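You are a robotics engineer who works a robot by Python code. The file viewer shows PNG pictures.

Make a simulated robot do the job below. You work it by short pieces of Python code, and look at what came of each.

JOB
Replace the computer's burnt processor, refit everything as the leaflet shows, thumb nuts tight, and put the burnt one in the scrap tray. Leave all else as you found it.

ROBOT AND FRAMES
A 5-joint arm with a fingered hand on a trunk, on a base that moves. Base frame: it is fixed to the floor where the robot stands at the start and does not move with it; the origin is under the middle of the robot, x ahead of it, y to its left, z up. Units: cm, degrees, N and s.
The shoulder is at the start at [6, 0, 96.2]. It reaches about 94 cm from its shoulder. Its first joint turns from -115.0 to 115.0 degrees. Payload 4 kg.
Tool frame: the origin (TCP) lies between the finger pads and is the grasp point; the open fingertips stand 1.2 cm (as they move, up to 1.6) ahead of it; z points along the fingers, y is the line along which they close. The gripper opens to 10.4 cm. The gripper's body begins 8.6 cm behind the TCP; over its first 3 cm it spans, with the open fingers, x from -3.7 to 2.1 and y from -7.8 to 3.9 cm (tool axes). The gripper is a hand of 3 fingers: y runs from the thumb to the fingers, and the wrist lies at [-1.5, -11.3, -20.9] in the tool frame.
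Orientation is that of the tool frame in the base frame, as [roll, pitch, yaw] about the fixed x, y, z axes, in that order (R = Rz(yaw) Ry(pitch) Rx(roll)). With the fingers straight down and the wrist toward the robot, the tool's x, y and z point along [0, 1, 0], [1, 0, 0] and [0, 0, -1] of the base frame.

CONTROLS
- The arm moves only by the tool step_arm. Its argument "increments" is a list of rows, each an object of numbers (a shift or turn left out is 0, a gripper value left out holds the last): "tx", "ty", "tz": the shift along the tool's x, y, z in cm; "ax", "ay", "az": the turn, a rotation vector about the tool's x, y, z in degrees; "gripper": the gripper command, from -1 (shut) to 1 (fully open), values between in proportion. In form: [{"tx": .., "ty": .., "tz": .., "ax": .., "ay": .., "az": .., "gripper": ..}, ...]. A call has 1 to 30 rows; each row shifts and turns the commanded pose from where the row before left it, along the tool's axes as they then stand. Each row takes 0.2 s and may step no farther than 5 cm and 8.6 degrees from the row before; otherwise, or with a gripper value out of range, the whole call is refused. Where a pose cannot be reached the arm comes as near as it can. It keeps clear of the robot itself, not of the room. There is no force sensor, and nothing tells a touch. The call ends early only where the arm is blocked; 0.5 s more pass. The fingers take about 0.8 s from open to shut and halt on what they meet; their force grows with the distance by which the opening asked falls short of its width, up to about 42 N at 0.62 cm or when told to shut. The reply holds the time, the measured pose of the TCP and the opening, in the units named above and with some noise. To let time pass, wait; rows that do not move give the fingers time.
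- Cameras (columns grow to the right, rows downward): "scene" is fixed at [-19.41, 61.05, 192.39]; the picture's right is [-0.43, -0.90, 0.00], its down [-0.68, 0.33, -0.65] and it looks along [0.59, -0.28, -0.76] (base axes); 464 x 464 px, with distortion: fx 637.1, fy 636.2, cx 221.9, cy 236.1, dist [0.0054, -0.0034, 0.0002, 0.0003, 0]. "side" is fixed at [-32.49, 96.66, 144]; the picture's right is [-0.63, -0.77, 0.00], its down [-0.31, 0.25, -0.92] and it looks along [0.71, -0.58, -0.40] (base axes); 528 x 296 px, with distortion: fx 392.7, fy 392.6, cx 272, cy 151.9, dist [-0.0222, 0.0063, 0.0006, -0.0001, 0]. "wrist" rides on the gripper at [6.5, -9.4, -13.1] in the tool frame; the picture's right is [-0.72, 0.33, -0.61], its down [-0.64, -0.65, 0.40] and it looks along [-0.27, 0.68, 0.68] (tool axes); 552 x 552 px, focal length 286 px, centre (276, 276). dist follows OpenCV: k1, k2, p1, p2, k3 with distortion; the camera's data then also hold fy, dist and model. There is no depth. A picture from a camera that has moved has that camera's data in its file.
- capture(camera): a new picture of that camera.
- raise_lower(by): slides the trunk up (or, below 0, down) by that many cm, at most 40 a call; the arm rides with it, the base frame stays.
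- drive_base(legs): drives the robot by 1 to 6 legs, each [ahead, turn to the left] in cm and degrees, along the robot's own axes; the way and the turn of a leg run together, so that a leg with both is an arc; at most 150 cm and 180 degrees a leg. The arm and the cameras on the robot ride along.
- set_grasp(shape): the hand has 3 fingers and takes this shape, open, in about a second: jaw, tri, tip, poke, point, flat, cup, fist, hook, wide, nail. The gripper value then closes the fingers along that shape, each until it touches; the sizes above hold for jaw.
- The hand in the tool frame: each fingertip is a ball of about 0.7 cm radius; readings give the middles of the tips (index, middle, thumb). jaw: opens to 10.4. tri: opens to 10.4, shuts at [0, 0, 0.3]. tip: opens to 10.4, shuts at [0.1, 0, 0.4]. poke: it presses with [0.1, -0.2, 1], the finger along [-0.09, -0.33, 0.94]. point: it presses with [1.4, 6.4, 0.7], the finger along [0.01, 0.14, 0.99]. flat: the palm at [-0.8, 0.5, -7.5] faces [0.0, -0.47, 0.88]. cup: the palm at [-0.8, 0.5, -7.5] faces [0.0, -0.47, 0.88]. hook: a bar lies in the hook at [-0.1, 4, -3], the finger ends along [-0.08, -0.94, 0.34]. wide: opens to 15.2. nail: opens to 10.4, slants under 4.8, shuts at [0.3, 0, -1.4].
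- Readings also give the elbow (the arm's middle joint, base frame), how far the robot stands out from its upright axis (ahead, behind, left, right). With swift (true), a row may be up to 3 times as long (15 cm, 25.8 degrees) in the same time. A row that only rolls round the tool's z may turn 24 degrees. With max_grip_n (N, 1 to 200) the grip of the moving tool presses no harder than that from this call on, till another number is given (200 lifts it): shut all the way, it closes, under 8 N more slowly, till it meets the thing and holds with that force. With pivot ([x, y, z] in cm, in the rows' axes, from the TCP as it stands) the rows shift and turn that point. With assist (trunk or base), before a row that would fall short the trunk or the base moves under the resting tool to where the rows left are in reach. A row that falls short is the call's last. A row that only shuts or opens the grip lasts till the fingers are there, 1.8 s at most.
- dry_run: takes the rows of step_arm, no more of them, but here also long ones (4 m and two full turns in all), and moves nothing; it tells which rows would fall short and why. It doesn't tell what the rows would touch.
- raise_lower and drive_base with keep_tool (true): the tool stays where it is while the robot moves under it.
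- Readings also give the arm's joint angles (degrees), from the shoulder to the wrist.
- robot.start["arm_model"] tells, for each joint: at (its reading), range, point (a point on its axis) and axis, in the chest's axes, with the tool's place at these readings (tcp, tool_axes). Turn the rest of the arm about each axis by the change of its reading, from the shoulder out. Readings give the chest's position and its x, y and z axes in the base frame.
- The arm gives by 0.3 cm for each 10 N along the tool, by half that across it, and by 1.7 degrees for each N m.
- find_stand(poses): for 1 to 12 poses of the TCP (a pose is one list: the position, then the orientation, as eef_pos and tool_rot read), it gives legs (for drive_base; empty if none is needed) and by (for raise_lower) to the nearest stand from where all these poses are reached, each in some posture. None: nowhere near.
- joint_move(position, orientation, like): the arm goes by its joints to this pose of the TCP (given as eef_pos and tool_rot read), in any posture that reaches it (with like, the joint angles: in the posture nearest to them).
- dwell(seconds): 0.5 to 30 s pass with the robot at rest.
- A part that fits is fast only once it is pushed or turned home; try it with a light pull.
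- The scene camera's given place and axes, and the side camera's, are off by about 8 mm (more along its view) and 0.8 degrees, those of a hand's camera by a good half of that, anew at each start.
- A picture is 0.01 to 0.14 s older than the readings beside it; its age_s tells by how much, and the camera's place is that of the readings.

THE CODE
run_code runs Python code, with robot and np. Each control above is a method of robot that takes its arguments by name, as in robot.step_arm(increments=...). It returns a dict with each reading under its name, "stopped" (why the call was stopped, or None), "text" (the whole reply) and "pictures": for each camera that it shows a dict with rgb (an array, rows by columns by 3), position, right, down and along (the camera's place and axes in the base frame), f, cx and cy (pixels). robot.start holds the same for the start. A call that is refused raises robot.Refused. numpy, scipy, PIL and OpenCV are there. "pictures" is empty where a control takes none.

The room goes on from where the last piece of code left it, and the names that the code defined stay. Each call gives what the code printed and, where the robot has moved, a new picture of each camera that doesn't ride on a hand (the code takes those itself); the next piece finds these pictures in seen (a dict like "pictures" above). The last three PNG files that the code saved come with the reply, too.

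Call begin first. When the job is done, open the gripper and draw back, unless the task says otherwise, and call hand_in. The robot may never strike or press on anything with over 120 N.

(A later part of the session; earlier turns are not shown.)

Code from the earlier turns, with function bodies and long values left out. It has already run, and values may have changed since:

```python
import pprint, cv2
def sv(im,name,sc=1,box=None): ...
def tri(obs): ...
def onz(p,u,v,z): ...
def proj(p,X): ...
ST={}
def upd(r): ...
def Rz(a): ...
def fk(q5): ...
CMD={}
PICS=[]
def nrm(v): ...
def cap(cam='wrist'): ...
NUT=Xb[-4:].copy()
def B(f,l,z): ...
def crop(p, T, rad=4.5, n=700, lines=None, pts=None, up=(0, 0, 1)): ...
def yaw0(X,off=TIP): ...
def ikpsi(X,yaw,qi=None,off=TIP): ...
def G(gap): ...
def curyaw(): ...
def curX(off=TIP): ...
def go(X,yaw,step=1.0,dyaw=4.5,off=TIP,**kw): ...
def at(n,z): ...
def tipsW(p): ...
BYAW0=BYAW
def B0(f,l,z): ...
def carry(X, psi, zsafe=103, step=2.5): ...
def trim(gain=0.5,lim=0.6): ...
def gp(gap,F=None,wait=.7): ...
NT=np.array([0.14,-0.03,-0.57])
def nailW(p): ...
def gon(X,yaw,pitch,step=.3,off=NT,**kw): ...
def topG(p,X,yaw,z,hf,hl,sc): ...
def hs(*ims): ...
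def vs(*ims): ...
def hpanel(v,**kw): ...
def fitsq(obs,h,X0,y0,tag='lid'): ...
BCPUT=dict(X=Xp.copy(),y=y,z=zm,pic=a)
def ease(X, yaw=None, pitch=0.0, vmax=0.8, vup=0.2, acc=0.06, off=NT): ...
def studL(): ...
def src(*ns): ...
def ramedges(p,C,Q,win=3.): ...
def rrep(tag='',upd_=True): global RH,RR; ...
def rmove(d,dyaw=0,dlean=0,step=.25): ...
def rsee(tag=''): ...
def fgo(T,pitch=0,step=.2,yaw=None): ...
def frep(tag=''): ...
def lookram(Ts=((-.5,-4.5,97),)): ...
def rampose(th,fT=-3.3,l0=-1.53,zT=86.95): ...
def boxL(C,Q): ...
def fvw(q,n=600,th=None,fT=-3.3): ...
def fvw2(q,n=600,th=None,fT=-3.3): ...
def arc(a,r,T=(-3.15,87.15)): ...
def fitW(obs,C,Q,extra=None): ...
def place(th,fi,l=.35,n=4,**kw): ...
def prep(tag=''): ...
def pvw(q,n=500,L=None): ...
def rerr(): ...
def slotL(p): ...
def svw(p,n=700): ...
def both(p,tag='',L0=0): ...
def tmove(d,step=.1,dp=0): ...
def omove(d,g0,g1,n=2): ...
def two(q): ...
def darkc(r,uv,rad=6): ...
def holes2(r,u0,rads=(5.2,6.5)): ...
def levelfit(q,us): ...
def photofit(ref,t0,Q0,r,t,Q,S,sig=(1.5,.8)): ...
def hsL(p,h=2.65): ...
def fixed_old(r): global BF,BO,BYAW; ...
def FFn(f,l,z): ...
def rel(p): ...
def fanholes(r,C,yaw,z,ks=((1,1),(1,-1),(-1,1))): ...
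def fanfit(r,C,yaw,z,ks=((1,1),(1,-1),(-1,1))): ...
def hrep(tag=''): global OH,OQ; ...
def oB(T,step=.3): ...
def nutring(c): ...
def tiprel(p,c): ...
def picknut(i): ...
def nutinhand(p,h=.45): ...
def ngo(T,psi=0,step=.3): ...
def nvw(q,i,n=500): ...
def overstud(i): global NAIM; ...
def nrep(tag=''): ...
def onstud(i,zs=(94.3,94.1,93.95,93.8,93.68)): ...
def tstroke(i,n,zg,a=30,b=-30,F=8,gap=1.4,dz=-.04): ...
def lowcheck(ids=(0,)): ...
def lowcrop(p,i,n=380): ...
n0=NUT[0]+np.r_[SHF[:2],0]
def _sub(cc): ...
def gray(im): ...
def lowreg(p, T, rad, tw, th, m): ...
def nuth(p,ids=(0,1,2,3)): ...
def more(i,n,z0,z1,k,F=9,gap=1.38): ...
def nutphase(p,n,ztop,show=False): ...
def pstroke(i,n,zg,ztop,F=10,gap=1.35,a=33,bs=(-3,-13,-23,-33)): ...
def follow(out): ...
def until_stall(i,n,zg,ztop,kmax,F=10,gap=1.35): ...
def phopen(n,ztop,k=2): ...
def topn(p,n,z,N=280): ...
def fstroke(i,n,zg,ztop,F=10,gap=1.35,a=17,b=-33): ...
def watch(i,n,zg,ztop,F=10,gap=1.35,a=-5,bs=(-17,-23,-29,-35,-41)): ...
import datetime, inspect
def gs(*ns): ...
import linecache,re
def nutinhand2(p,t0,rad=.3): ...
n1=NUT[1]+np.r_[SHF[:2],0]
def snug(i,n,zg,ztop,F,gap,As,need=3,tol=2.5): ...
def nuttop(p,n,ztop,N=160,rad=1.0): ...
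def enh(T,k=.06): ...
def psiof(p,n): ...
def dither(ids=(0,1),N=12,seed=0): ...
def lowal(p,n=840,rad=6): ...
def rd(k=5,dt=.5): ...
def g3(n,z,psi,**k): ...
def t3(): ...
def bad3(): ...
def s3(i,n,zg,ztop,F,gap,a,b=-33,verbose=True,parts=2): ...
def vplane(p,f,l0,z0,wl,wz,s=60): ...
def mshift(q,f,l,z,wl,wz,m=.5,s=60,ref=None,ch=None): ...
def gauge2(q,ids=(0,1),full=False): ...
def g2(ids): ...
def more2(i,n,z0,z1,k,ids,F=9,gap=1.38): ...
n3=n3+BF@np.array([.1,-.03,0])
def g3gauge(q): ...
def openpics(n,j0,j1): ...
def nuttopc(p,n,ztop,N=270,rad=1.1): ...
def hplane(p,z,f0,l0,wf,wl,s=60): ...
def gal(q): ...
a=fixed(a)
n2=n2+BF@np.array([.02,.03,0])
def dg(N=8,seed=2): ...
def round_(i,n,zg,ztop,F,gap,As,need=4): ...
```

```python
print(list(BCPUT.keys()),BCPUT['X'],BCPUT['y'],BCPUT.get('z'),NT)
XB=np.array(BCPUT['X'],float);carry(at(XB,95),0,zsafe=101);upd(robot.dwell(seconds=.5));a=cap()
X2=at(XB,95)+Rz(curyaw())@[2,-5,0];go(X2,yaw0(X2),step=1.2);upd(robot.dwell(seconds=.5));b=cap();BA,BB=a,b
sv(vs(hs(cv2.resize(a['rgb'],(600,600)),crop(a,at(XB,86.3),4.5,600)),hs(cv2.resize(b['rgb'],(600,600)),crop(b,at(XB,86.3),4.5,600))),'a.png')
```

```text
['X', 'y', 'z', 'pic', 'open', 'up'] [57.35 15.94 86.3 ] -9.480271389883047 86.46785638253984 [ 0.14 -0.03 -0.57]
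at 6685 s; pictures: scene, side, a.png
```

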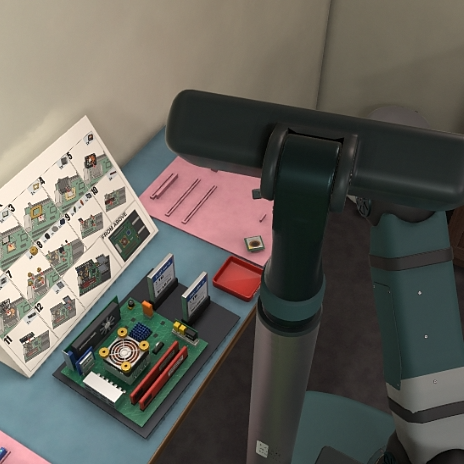

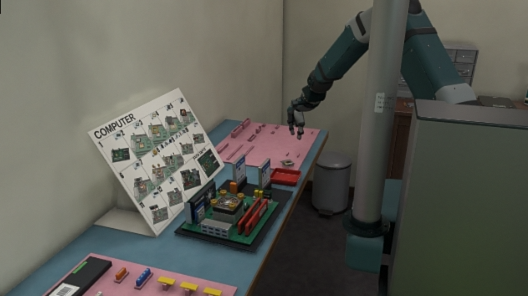

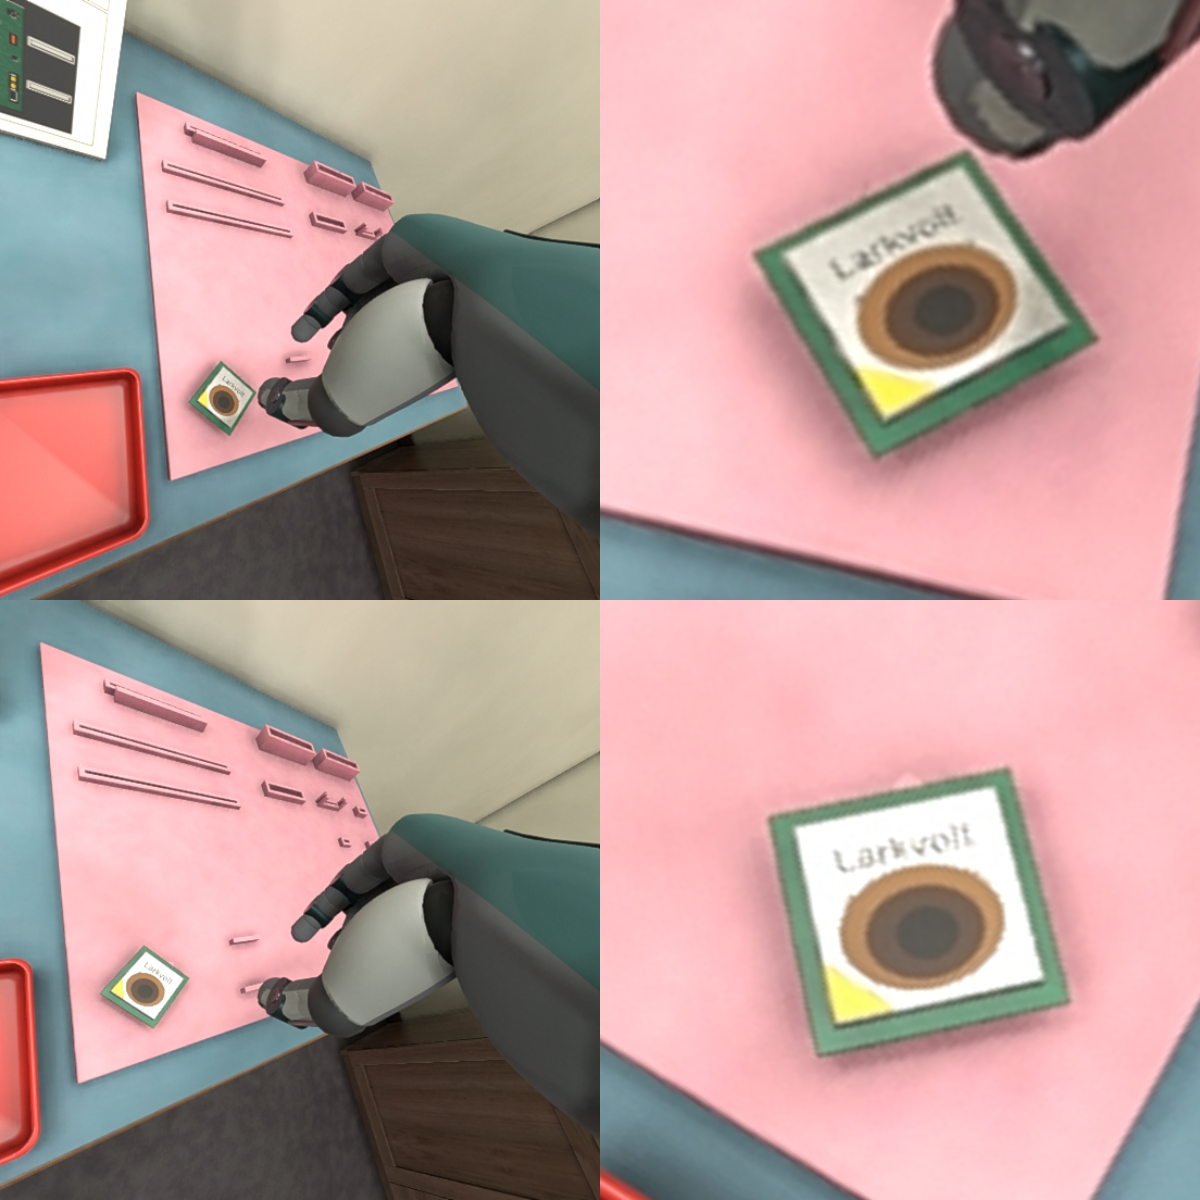

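```python
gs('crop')
def uncrop(p,T,rad,n,u,v):
    d=nrm(T-p['position']);U=nrm(np.cross(d,[0,0,1]));Vv=np.cross(d,U);return proj(p,T+U*(u-n/2)*2*rad/n+Vv*(v-n/2)*2*rad/n)
T=at(XB,86.3);oa=dict(BL=(153,253),BR=(368,150),FR=(499,337),FL=(277,458));ob=dict(BL=(169,216),BR=(410,168),FR=(471,400),FL=(218,455))
obs=[(k,(r,*uncrop(r,T,4.5,600,*o[k]))) for r,o in((BA,oa),(BB,ob)) for k in o]
CS={k:tri([o for kk,o in obs if kk==k]) for k in oa};print(CS)
for h in (1.8,1.875,1.95): t_,Q_=fitsq(obs,h,T,-9.5,'sub')
TC=B0(-5.85,-28.75,0);print(TC)
sv(hs(topG(BA,TC,BYAW0,86.7,8,8,45),topG(BA,XB,-9.5,86.2,8,8,45)),'a.png')
```

```text
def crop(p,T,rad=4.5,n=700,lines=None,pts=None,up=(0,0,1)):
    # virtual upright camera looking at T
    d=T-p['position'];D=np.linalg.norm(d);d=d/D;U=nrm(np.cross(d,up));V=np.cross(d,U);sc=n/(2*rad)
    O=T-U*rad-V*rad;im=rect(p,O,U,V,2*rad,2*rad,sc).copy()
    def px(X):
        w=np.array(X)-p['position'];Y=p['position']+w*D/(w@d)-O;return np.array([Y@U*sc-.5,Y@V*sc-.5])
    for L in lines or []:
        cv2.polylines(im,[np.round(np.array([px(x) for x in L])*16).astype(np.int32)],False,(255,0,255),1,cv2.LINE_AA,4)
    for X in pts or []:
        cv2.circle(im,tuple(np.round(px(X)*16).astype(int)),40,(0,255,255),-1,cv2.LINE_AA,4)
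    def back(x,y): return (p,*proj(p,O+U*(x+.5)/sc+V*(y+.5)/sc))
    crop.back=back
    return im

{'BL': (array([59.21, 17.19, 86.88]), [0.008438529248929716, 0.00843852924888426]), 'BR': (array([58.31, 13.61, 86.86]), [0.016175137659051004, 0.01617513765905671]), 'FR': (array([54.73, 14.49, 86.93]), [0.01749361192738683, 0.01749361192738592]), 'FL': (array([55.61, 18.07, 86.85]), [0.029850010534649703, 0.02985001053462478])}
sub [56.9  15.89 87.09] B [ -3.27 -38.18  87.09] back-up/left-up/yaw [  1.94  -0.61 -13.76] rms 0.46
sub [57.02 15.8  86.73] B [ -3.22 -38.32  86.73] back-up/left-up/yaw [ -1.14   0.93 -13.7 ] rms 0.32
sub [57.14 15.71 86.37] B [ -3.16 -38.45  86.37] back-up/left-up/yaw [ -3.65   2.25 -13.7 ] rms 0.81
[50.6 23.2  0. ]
at 6685 s; pictures: a.png
```

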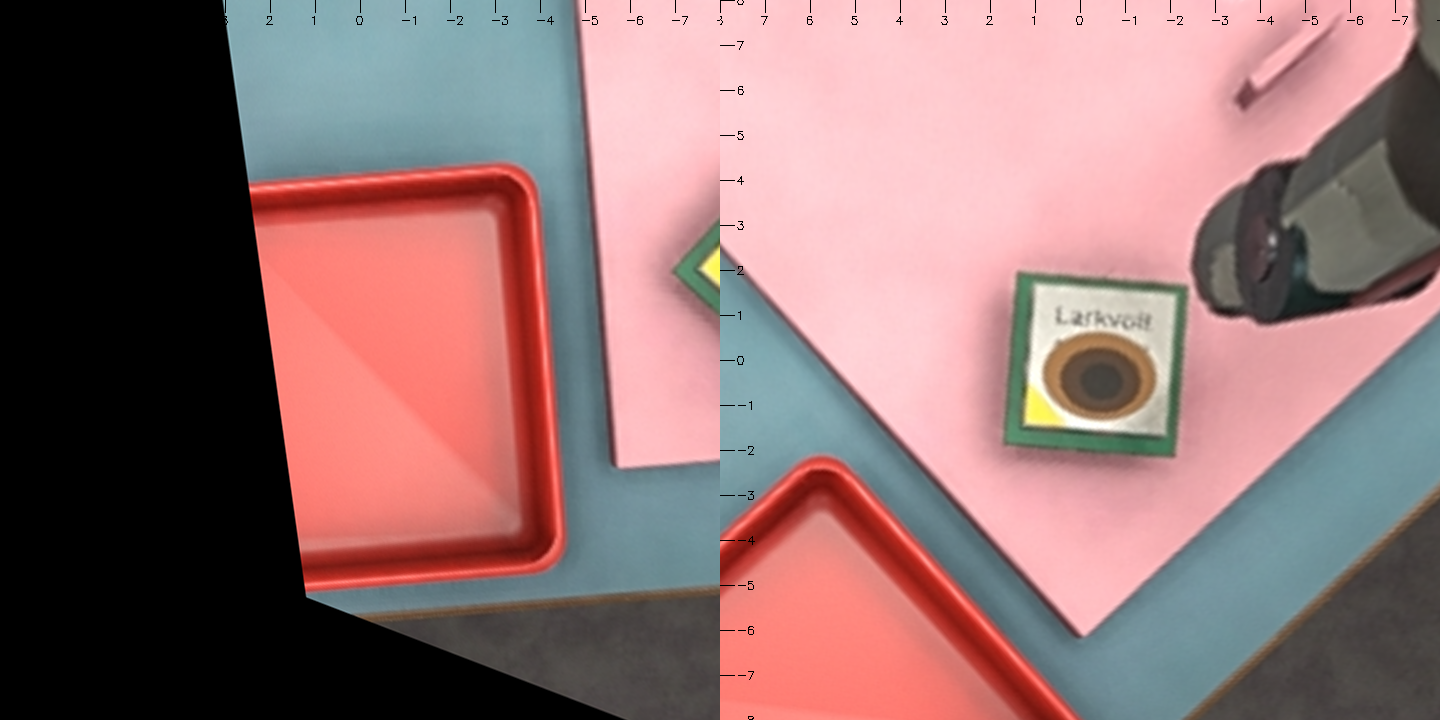

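```python
CB=np.array([57.02,15.8,86.6])
X3=at(CB,91)+Rz(-10)@[0,-4,0];go(X3,yaw0(X3),step=1);go(X3,yaw0(X3)+36,dyaw=4);upd(robot.dwell(seconds=.5));BC=cap()
go(at(X3,95),yaw0(X3),step=1);X4=at(CB,96)+Rz(-10)@[-5,2.5,0];go(X4,yaw0(X4),step=1.2);upd(robot.dwell(seconds=.5));BD=cap()
T=at(CB,86.5);sv(vs(hs(crop(BC,T,3.5,600),crop(BCPUT['up'],T,3.5,600)),hs(cv2.resize(BC['rgb'],(600,600)),cv2.resize(BD['rgb'],(600,600)))),'a.png')
```

```text
at 6694 s; pictures: scene, side, a.png
```

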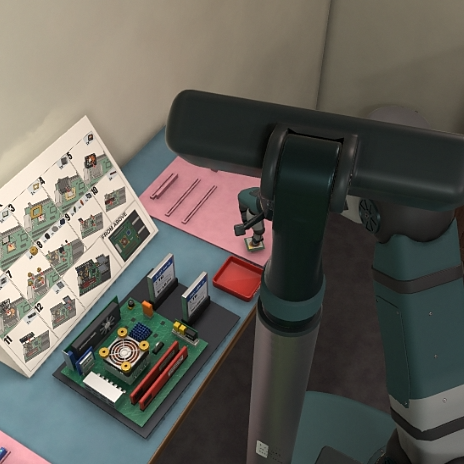

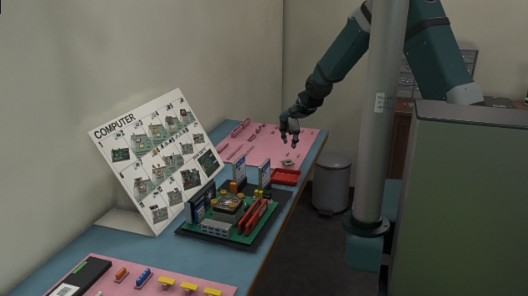

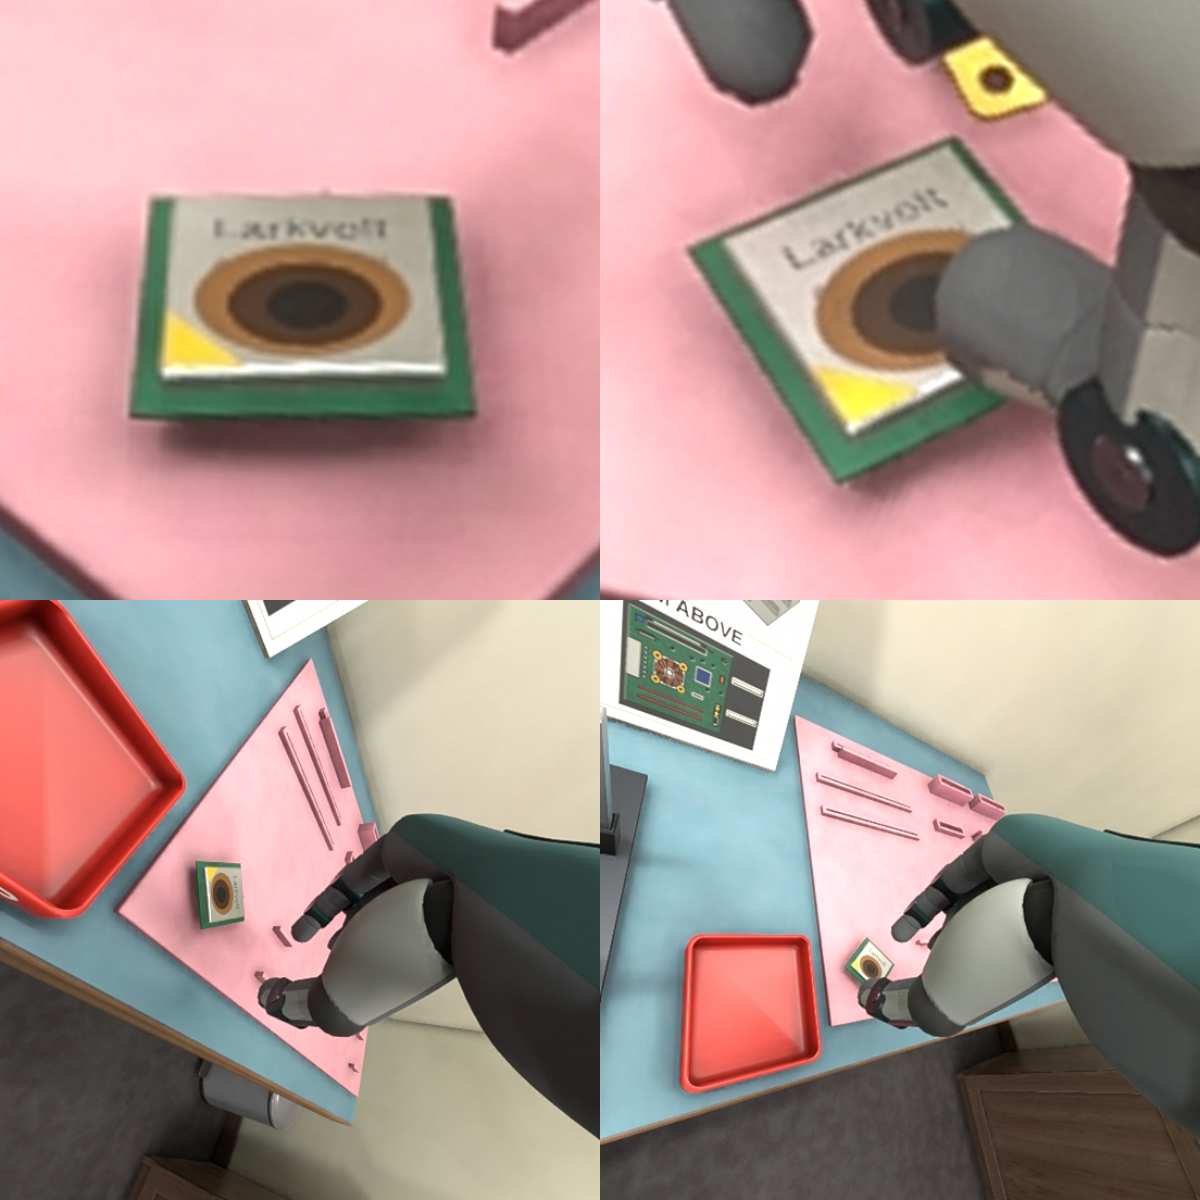

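```python
oc=dict(BL=(149,196),BR=(451,197),FR=(477,413),FL=(129,412));od=dict(BL=(87,247),BR=(357,136),FL=(238,481))
obs2=obs+[(k,(r,*uncrop(r,T,3.5,600,*o[k]))) for r,o in((BC,oc),(BCPUT['up'],od)) for k in o]
for h in (1.85,1.9): t_,Q_=fitsq(obs2,h,T,-13.7,'sub')
t_,Q_=fitsq(obs2,1.875,T,-13.7,'sub');CB=t_.copy();YB=np.degrees(np.arctan2(Q_[1,0],Q_[0,0]))
print({k:tri([o for kk,o in obs2 if kk==k])[0] for k in oa})
# mat corner and tray corners
s=552/600
print('mat corner',tri([(BC,118*s,312*s),(BD,231*s,425*s),(BA,171*s,479*s),(BB,78*s,482*s)]))
for uv in((88,336),(209,336),(220,462),(82,492)): print(onz(BD,uv[0]*s,uv[1]*s,86.7))
sv(hs(topG(BD,TC,BYAW0,86.7,7,7,45),topG(BD,TC,BYAW0,85.4,7,7,45)),'a.png');sv(np.rot90(BC['rgb'][220:320,0:80],1).copy(),'b.png',5)
```

```text
sub [57.04 15.77 86.57] B [ -3.21 -38.36  86.57] back-up/left-up/yaw [  1.     0.3  -13.77] rms 0.48
sub [57.07 15.75 86.52] B [ -3.19 -38.39  86.52] back-up/left-up/yaw [ -0.76   0.86 -13.73] rms 0.46
sub [57.06 15.76 86.54] B [ -3.2  -38.37  86.54] back-up/left-up/yaw [  0.1    0.58 -13.75] rms 0.39
{'BL': array([59.33, 17.13, 86.56]), 'BR': array([58.42, 13.49, 86.54]), 'FR': array([54.82, 14.36, 86.49]), 'FL': array([55.67, 18.03, 86.58])}
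mat corner (array([51.37, 16.67, 85.43]), [0.05474739026687087, 0.01415587149553356, 0.04985755974492513, 0.08794585076995351])
[51.84 28.51 86.7 ]
[56.25 21.77 86.7 ]
[48.51 16.92 86.7 ]
[44.53 23.72 86.7 ]
at 6694 s; pictures: a.png, b.png
```

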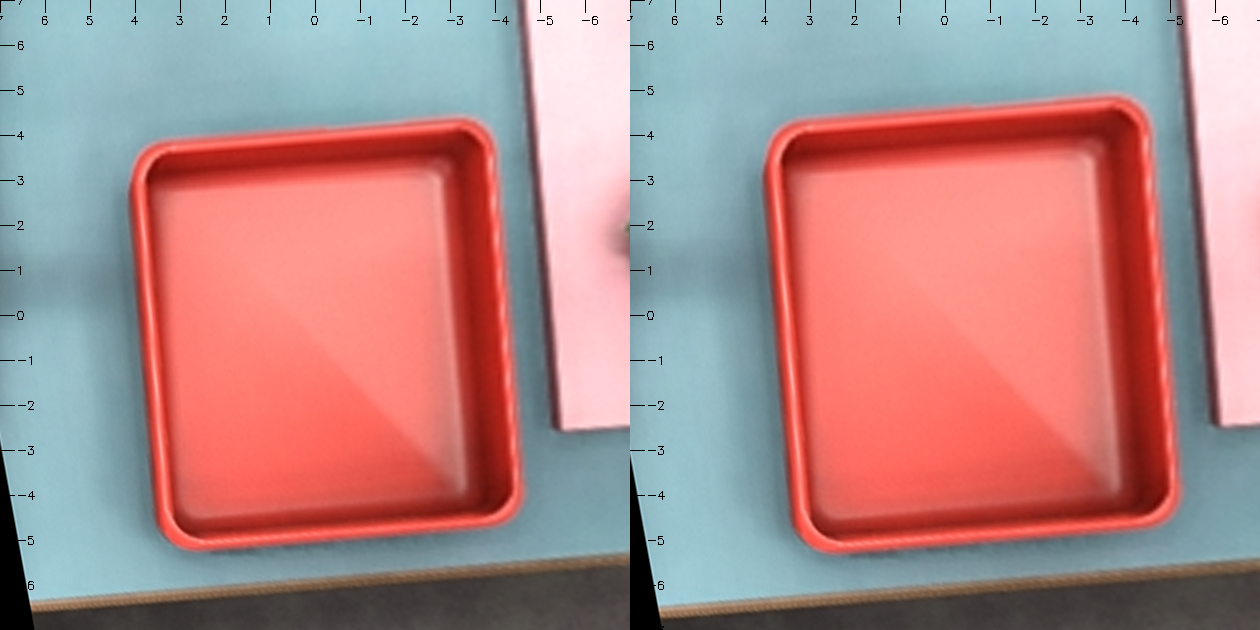

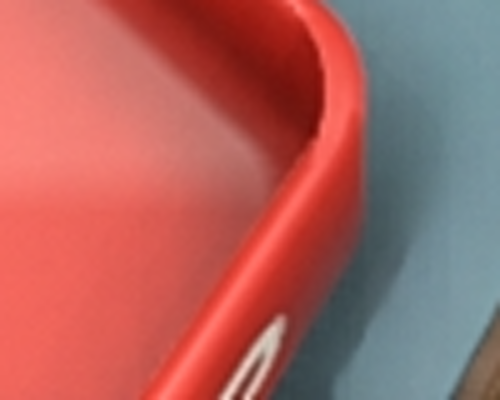

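```python
go(at(CB,95),yaw0(CB),step=1.2);upd(robot.set_grasp(shape='tri'));gp(5.3,6,1);print(t3())
TR0=np.array([0.,-.04,.35]);yb=yaw0(at(CB,86.3))-2;print(yb,YB)
go(at(CB,89),yb,step=1,off=TR0);trim(.7,1);go(at(CB,87.4),yb,step=.5,off=TR0);trim(.5);upd(robot.dwell(seconds=.5));a=cap()
def rel3(p,c): return np.round([(t-c)@Rz(curyaw()) for t in tipsW(p)],2).tolist()
print(rel3(a,CB))
def sq(c,yaw,h=1.875): return [[c+Rz(yaw)@[sx*h,sy*h,0] for sx,sy in((1,1),(1,-1),(-1,-1),(-1,1),(1,1))]]
go(at(CB,86.4),yb,step=.3,off=TR0);upd(robot.dwell(seconds=.5));b=cap();print(rel3(b,CB),b['tool'][0]-CMD['p'])
sv(hs(*[crop(r,CB,5,650,lines=sq(CB,YB),pts=tipsW(r)) for r in(a,b)]),'a.png')
```

```text
[5.31, [0.93, 3.31], [-0.94, 3.24], [0.01, -3.48]]
-10.941413090399385 -13.74955746940039
[[3.42, 0.91, 0.73], [3.35, -0.97, 0.84], [-3.37, -0.02, 0.92]]
[[3.28, 0.9, -0.17], [3.3, -0.76, -0.15], [-3.34, -0.02, -0.09]] [-0.08 -0.02  0.04]
at 6704 s; pictures: scene, side, a.png
```

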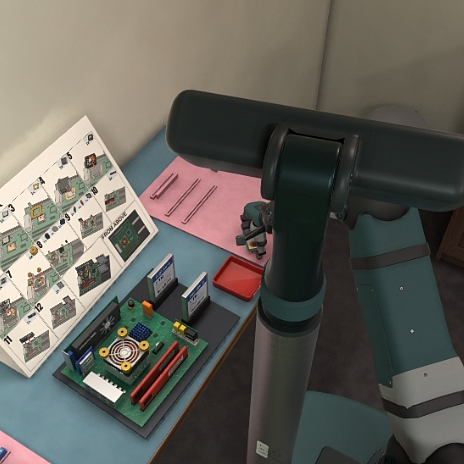

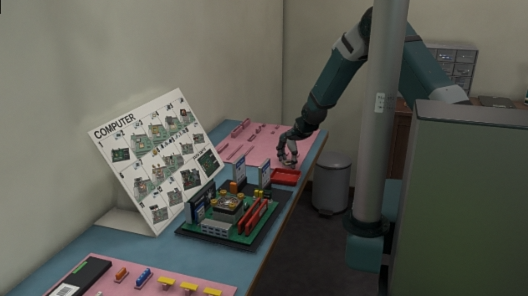

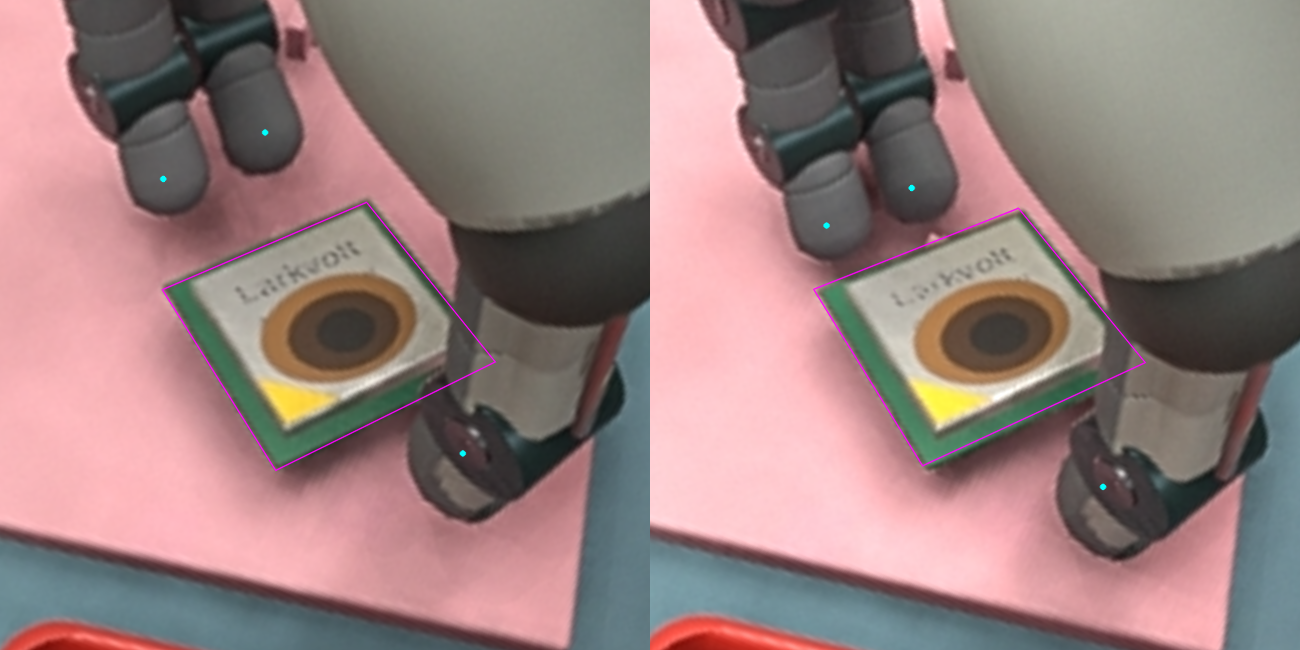

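```python
go(at(CB,86.28),yb,step=.1,off=TR0)
upd(robot.step_arm(increments=[{'gripper':G(4.7)},{'gripper':G(4.3)},{}],max_grip_n=7));upd(robot.step_arm(increments=[{'gripper':G(3.9)},{'gripper':G(3.3)},{},{}]));upd(robot.dwell(seconds=1));a=cap();print(t3(),rel3(a,CB))
ease(at(CB,87.3),yb,vup=.15,off=TR0);upd(robot.dwell(seconds=1));b=cap();print(t3())
sv(hs(crop(a,CB,4,650,lines=sq(CB,yb),pts=tipsW(a)),crop(b,CB+[0,0,1.02],4,650,lines=sq(CB+[0,0,1.02],yb),pts=tipsW(b))),'a.png')
```

```text
[3.66, [0.79, 2.58], [-0.8, 2.49], [0.1, -2.27]] [[2.61, 0.9, -0.06], [2.53, -0.7, -0.02], [-2.24, 0.2, 0.03]]
[3.2, [0.89, 2.45], [-0.95, 2.38], [0.01, -2.49]]
at 6711 s; pictures: scene, side, a.png
```

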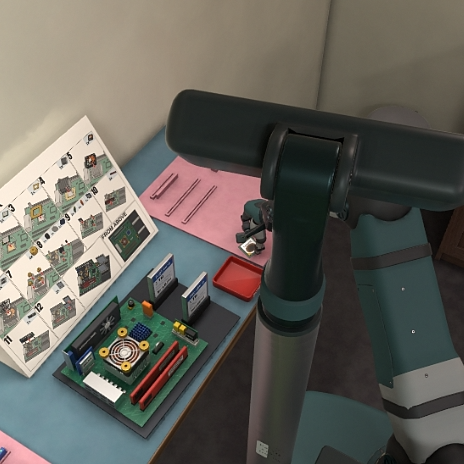

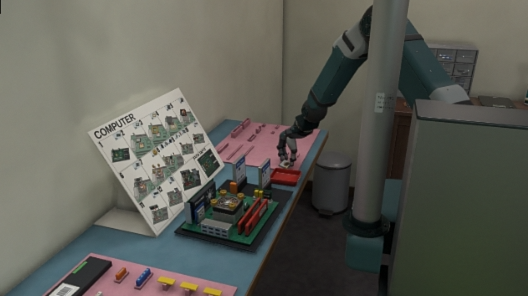

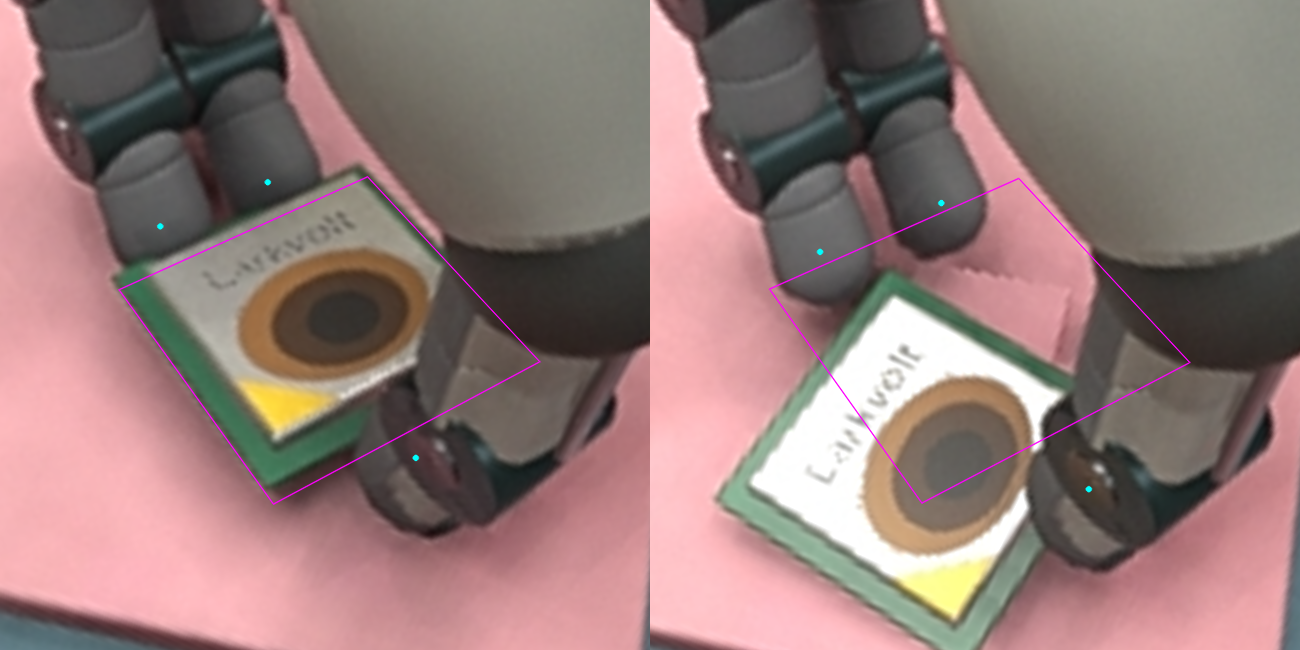

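```python
print([(np.round(r['tool'][0]-r['cmd'][0],2).tolist(),np.round(r['tips'][:,2],2).tolist()) for r in PICS[-3:]])
go(at(CB,89.5),yb,step=.5,off=TR0);gp(4,7,.5);go(at(CB,92)+Rz(-10)@[1,-1.5,0],yb,step=1,off=TR0);upd(robot.dwell(seconds=.5));BA=cap()
X3=at(CB,91)+Rz(-10)@[0,-3,0];go(X3,yaw0(X3),step=1);go(X3,yaw0(X3)+36,dyaw=4);upd(robot.dwell(seconds=.5));BC=cap()
go(at(X3,92),yaw0(X3),step=1);go(at(X3,92),yaw0(X3)-25,step=1);upd(robot.dwell(seconds=.5));BB=cap();go(at(X3,93),yaw0(X3),step=1)
T=at(CB,86.1)+Rz(-10)@[-.5,1.3,0];sv(hs(*[crop(r,T,4,560) for r in(BA,BC,BB)]),'a.png')
```

```text
[([-0.08, -0.02, 0.04], [0.46, 0.4, 0.32]), ([0.01, 0.1, 0.21], [0.39, 0.31, 0.25]), ([-0.03, -0.0, -0.14], [0.38, 0.34, 0.39])]
at 6725 s; pictures: scene, side, a.png
```

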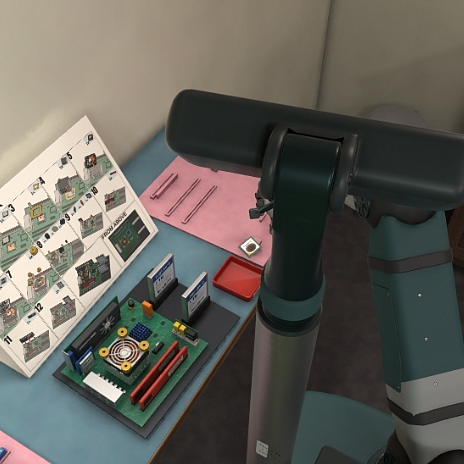

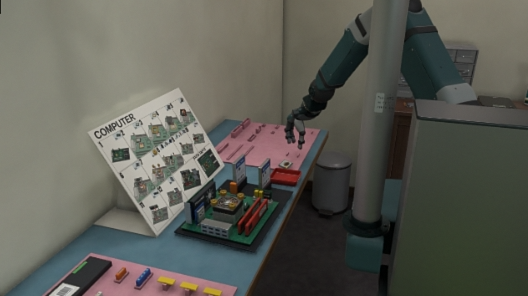

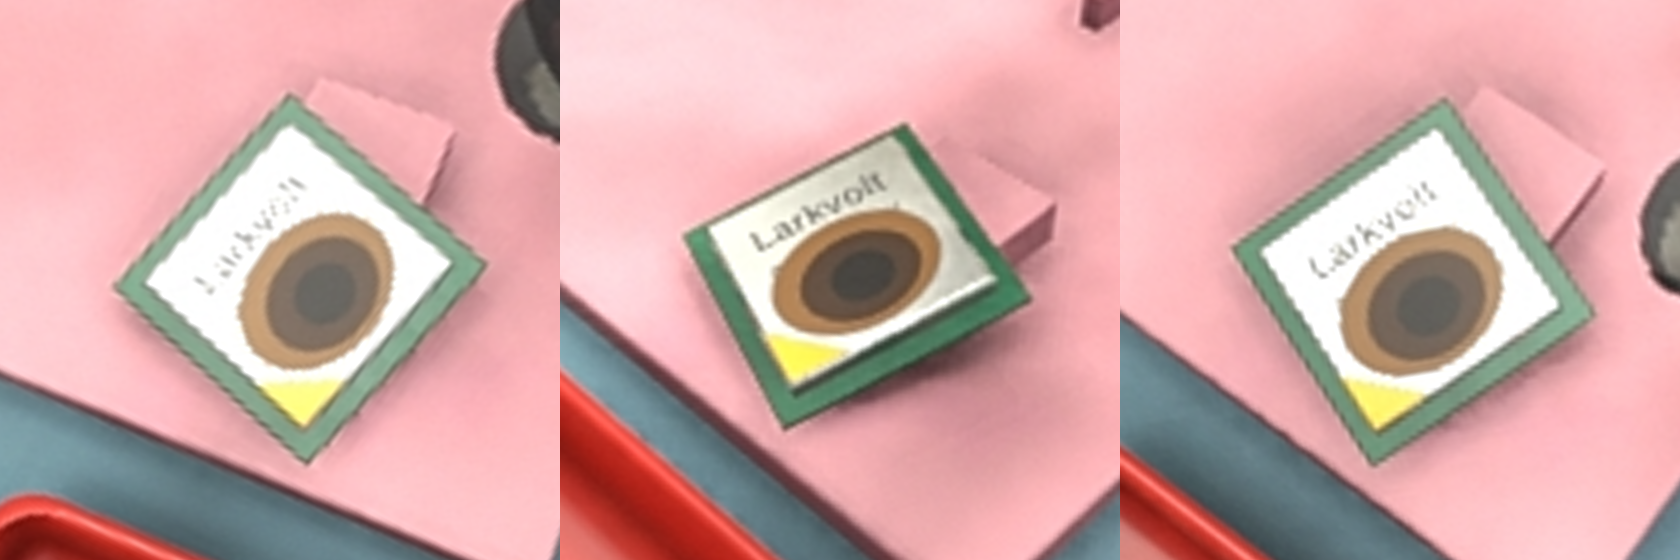

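```python
oa=dict(BL=(115,288),BR=(291,93),FR=(487,263),FL=(306,463));oc=dict(BL=(685-560,237),BR=(905-560,123),FR=(1032-560,297),FL=(786-560,426));ob=dict(BL=(1231-1120,247),BR=(1447-1120,98),FR=(1595-1120,314),FL=(1373-1120,466))
obs=[(k,(r,*uncrop(r,T,4,560,*o[k]))) for r,o in((BA,oa),(BC,oc),(BB,ob)) for k in o]
t_,Q_=fitsq(obs,1.875,T,5,'sub');print({k:(t_+Q_@np.array(v)) for k,v in dict(BL=[1.875,1.875,0],BR=[1.875,-1.875,0],FL=[-1.875,1.875,0],FR=[-1.875,-1.875,0]).items()})
for nm,a_,c_,b_ in(('padB',(322,77),(951-560,140),(1484-1120,85)),('padR',(455,130),(1056-560,206),(1606-1120,168))):
    print(nm,tri([(BA,*uncrop(BA,T,4,560,*a_)),(BC,*uncrop(BC,T,4,560,*c_)),(BB,*uncrop(BB,T,4,560,*b_))]))
print(yaw0(t_))
ks=sorted(int(k[4:]) for k in linecache.cache if k.startswith('code') and k[4:].isdigit())
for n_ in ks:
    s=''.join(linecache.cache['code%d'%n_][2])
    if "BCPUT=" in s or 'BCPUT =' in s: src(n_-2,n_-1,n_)
```

```text
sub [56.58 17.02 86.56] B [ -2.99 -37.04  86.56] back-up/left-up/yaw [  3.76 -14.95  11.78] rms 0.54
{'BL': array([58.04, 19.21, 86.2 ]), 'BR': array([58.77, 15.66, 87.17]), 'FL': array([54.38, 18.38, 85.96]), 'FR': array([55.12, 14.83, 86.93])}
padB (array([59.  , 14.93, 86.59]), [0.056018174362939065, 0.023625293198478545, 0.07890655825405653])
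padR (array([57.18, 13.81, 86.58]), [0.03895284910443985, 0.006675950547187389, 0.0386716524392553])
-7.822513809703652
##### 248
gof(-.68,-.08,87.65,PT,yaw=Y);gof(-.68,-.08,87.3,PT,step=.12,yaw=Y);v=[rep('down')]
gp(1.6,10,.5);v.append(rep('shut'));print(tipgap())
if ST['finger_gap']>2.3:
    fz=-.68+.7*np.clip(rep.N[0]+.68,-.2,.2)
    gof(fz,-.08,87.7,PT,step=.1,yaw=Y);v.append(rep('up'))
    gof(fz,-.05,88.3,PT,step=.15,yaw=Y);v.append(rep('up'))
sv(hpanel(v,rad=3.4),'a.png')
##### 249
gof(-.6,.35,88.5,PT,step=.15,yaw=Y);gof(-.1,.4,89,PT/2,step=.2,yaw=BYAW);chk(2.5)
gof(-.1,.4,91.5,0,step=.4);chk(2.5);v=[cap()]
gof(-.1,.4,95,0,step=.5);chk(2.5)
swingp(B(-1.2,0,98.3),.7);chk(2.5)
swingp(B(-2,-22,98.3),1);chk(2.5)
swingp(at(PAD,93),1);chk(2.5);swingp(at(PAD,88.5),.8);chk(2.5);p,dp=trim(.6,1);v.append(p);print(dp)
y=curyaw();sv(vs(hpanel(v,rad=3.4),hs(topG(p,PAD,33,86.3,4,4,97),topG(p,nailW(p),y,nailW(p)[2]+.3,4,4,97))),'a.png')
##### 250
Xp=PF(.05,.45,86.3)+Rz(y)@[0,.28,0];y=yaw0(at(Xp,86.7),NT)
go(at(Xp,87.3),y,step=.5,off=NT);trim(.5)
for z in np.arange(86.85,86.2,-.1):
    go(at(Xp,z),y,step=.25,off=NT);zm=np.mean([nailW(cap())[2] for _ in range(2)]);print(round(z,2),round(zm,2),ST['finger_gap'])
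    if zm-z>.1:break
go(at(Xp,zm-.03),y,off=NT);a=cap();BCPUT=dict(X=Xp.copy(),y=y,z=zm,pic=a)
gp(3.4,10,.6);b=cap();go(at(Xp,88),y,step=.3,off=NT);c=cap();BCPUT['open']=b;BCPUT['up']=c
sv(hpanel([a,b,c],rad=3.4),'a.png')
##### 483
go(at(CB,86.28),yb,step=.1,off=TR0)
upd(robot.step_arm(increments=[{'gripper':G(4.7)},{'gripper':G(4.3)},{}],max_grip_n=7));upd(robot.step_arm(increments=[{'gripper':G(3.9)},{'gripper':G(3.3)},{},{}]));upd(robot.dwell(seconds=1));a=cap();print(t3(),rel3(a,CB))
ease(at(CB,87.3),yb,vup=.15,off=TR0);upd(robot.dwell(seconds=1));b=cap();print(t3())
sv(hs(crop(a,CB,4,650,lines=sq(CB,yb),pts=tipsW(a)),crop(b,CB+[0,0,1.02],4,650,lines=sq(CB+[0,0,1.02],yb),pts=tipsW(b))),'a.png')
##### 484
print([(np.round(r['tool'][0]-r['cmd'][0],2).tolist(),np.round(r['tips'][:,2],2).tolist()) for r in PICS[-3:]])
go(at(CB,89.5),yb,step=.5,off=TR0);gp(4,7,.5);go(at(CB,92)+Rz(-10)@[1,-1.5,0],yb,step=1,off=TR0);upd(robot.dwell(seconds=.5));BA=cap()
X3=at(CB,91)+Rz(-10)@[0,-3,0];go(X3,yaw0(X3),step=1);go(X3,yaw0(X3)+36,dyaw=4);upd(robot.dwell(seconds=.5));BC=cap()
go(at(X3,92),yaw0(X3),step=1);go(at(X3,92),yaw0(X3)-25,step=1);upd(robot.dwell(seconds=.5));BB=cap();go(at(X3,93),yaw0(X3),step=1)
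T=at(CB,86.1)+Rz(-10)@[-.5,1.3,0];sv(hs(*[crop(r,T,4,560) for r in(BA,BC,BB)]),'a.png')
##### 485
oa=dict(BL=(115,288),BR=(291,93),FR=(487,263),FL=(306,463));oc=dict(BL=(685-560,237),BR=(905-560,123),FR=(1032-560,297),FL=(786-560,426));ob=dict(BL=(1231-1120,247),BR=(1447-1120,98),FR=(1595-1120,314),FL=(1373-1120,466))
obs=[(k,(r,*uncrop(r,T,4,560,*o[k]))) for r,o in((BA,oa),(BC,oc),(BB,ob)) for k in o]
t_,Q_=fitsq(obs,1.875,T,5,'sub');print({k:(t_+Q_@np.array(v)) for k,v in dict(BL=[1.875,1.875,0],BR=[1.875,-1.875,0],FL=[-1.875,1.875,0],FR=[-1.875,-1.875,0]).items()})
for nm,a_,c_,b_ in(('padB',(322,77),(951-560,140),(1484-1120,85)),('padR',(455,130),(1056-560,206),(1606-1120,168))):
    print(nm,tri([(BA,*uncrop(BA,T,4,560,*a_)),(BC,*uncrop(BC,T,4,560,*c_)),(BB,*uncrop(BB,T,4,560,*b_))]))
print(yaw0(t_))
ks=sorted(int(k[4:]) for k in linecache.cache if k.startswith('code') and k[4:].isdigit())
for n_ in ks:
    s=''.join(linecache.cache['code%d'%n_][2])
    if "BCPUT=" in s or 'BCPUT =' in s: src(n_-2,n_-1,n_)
at 6725 s; pictures: none, as the robot has not moved
```

```python
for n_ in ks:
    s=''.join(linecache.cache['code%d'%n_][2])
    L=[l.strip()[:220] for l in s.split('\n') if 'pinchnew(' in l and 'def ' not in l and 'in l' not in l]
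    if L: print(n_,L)
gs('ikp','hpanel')
for ps_ in (17,20,23):
    q=ikpsi(t_,yaw0(t_)+ps_);P_,R_=fk(q);print(ps_,np.degrees(np.arcsin(R_[2,:2])),np.degrees(np.arccos(-R_[:,2]@Q_[:,2])))
```

```text
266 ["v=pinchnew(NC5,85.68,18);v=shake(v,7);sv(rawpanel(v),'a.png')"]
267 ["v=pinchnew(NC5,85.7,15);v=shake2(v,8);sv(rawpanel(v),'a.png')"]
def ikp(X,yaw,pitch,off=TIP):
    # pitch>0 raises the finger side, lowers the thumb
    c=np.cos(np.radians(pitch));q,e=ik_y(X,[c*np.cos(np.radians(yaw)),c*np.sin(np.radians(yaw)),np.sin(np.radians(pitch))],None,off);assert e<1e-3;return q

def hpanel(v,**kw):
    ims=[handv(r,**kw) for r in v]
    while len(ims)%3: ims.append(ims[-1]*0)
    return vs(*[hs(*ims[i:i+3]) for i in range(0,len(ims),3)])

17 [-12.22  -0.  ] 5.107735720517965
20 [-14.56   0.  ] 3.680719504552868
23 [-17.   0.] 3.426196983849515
at 6725 s; pictures: none, as the robot has not moved
```

```python
go(at(t_,95),yaw0(t_),step=1);upd(robot.set_grasp(shape='nail'));gp(3.25,10,1)
CB2=t_-[0,0,.12];QB=Q_.copy();yb=11.8;PB=2.5
def cf(f,l,h): return CB2+QB@np.array([f,l,h])
go(at(cf(0,.15,3),91),yaw0(cf(0,.15,3),NT),step=1,off=NT);gon(cf(0,.15,3),yb,PB,step=.6);trim(.7,1);gon(cf(0,.15,1.1),yb,PB,step=.4);trim(.5);upd(robot.dwell(seconds=.5));a=cap()
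def sq2(c,Q,h=1.875,z=0): return [[c+Q@[sx*h,sy*h,z] for sx,sy in((1,1),(1,-1),(-1,-1),(-1,1),(1,1))]]
print((nailW(a)-CB2)@QB,t3())
sv(hs(crop(a,CB2,3.6,720,lines=sq2(CB2,QB),pts=[nailW(a)]),crop(BCPUT['open'],CB,3.6,720,lines=sq(CB,YB),pts=[nailW(BCPUT['open'])])),'a.png');print((nailW(BCPUT['open'])-CB)@Rz(YB))
```

```text
[0.1  0.23 1.09] [3.28, [0.22, 2.37], [-0.93, -0.29], [0.21, -2.42]]
[ 0.12  0.21 -0.19]
at 6736 s; pictures: scene, side, a.png
```

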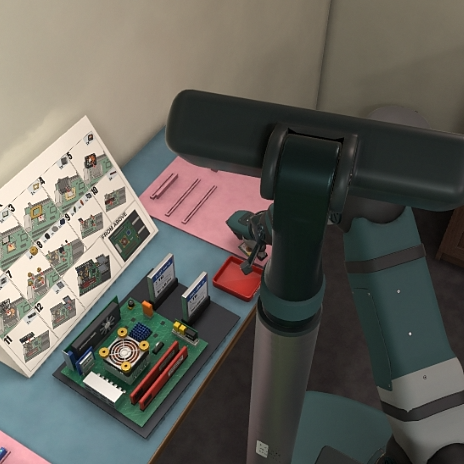

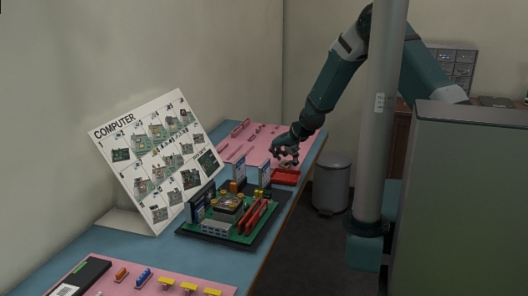

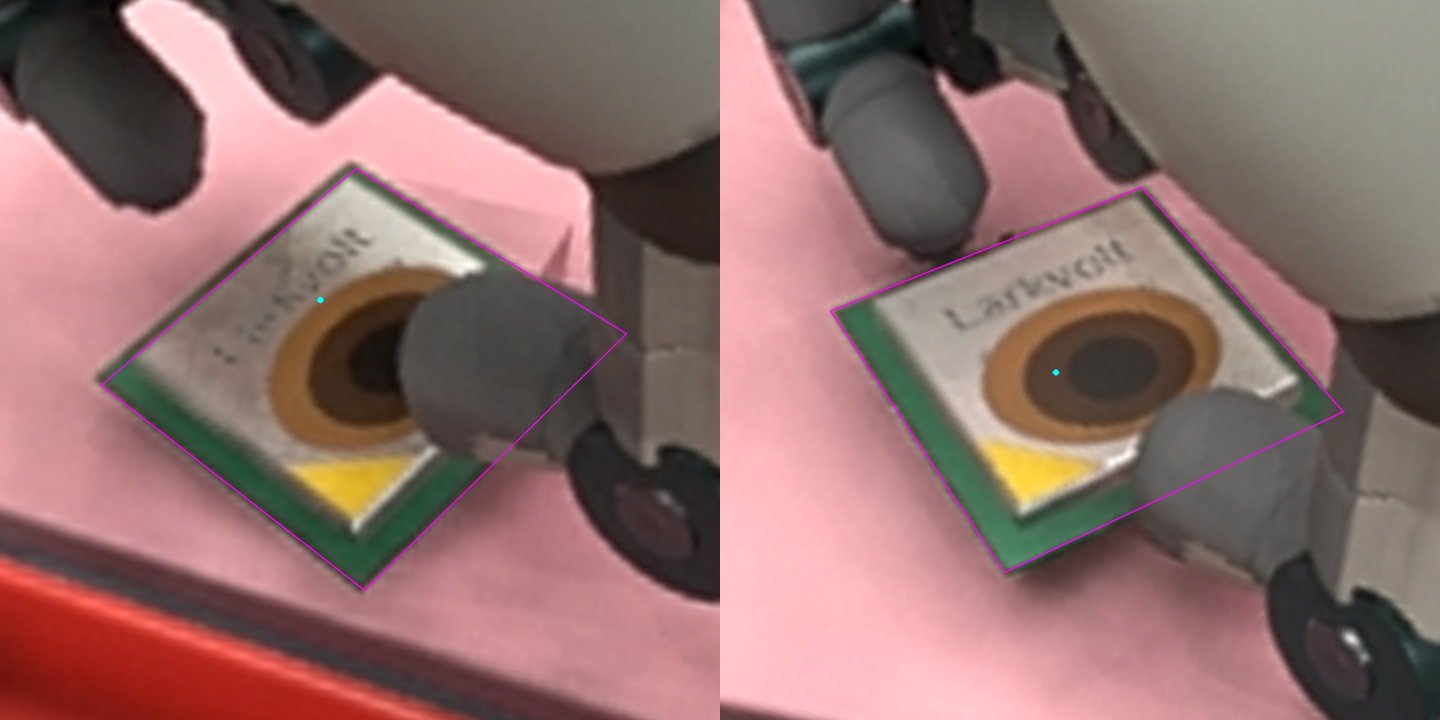

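```python
CB2=CB2+[0,0,.06];V=[]
for h in (.6,.35,.2,.08,-.03,-.13):
    gon(cf(.0,.15,h),yb,PB,step=.2);upd(robot.dwell(seconds=.5));p=cap();r_=(nailW(p)-CB2)@QB;print(h,r_,ST['finger_gap']);V.append(crop(p,CB2,3.2,500,lines=sq2(CB2,QB),pts=[nailW(p)]))
    if h<.3 and r_[2]-h>.2: break
sv(hs(*V[-3:]),'a.png')
```

```text
0.6 [-0.05  0.19  0.53] 3.28
0.35 [0.02 0.19 0.4 ] 3.28
0.2 [0.02 0.16 0.17] 3.28
0.08 [-0.04  0.2   0.16] 3.28
-0.03 [-0.05  0.19 -0.02] 3.28
-0.13 [-0.05  0.27 -0.17] 3.28
at 6743 s; pictures: scene, side, a.png
```

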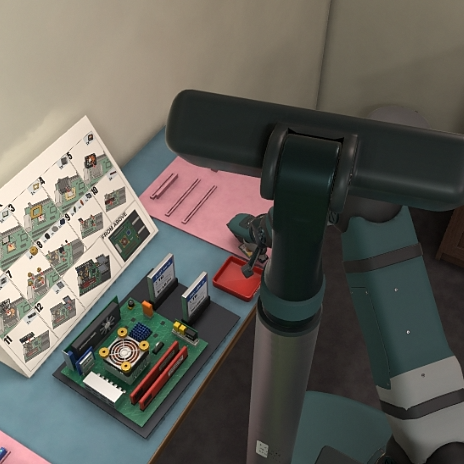

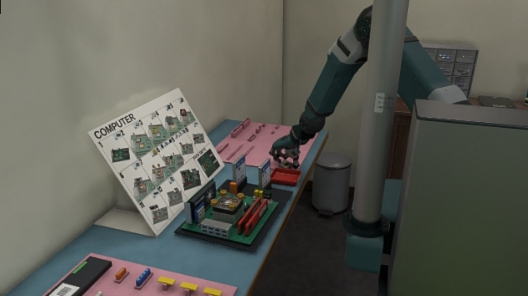

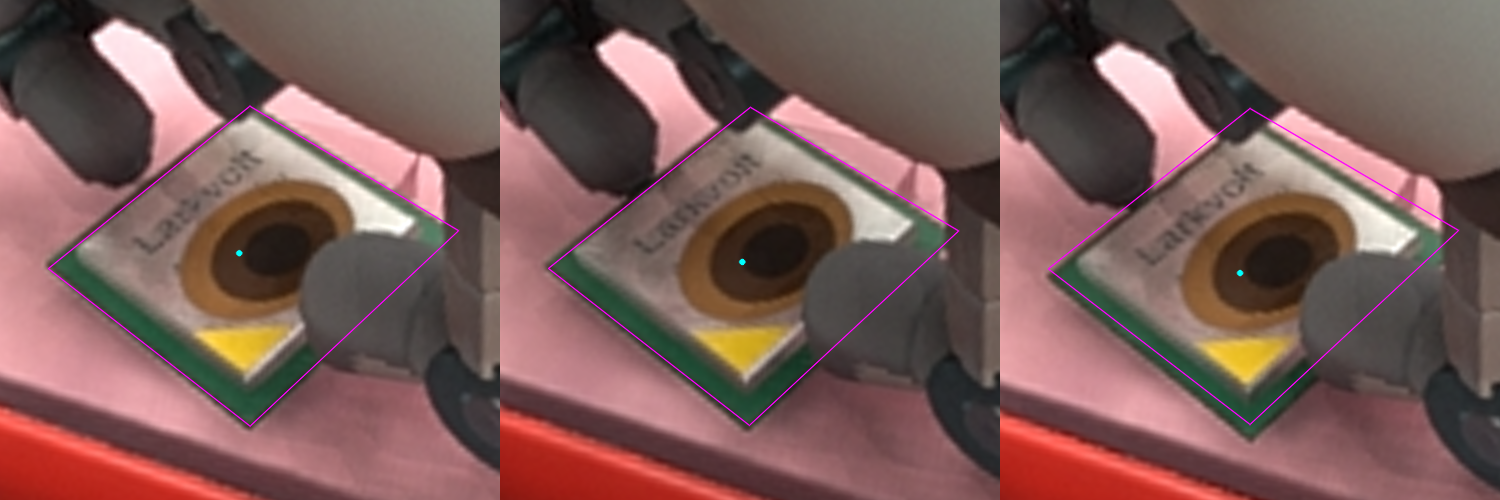

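```python
upd(robot.dwell(seconds=.5));p=cap();print((nailW(p)-CB2)@QB)
sv(hpanel([PICS[-4],PICS[-3],PICS[-2],p,BCPUT['open'],BCPUT['pic']],rad=3.4),'a.png')
```

```text
[-0.05  0.27 -0.17]
at 6744 s; pictures: scene, side, a.png
```

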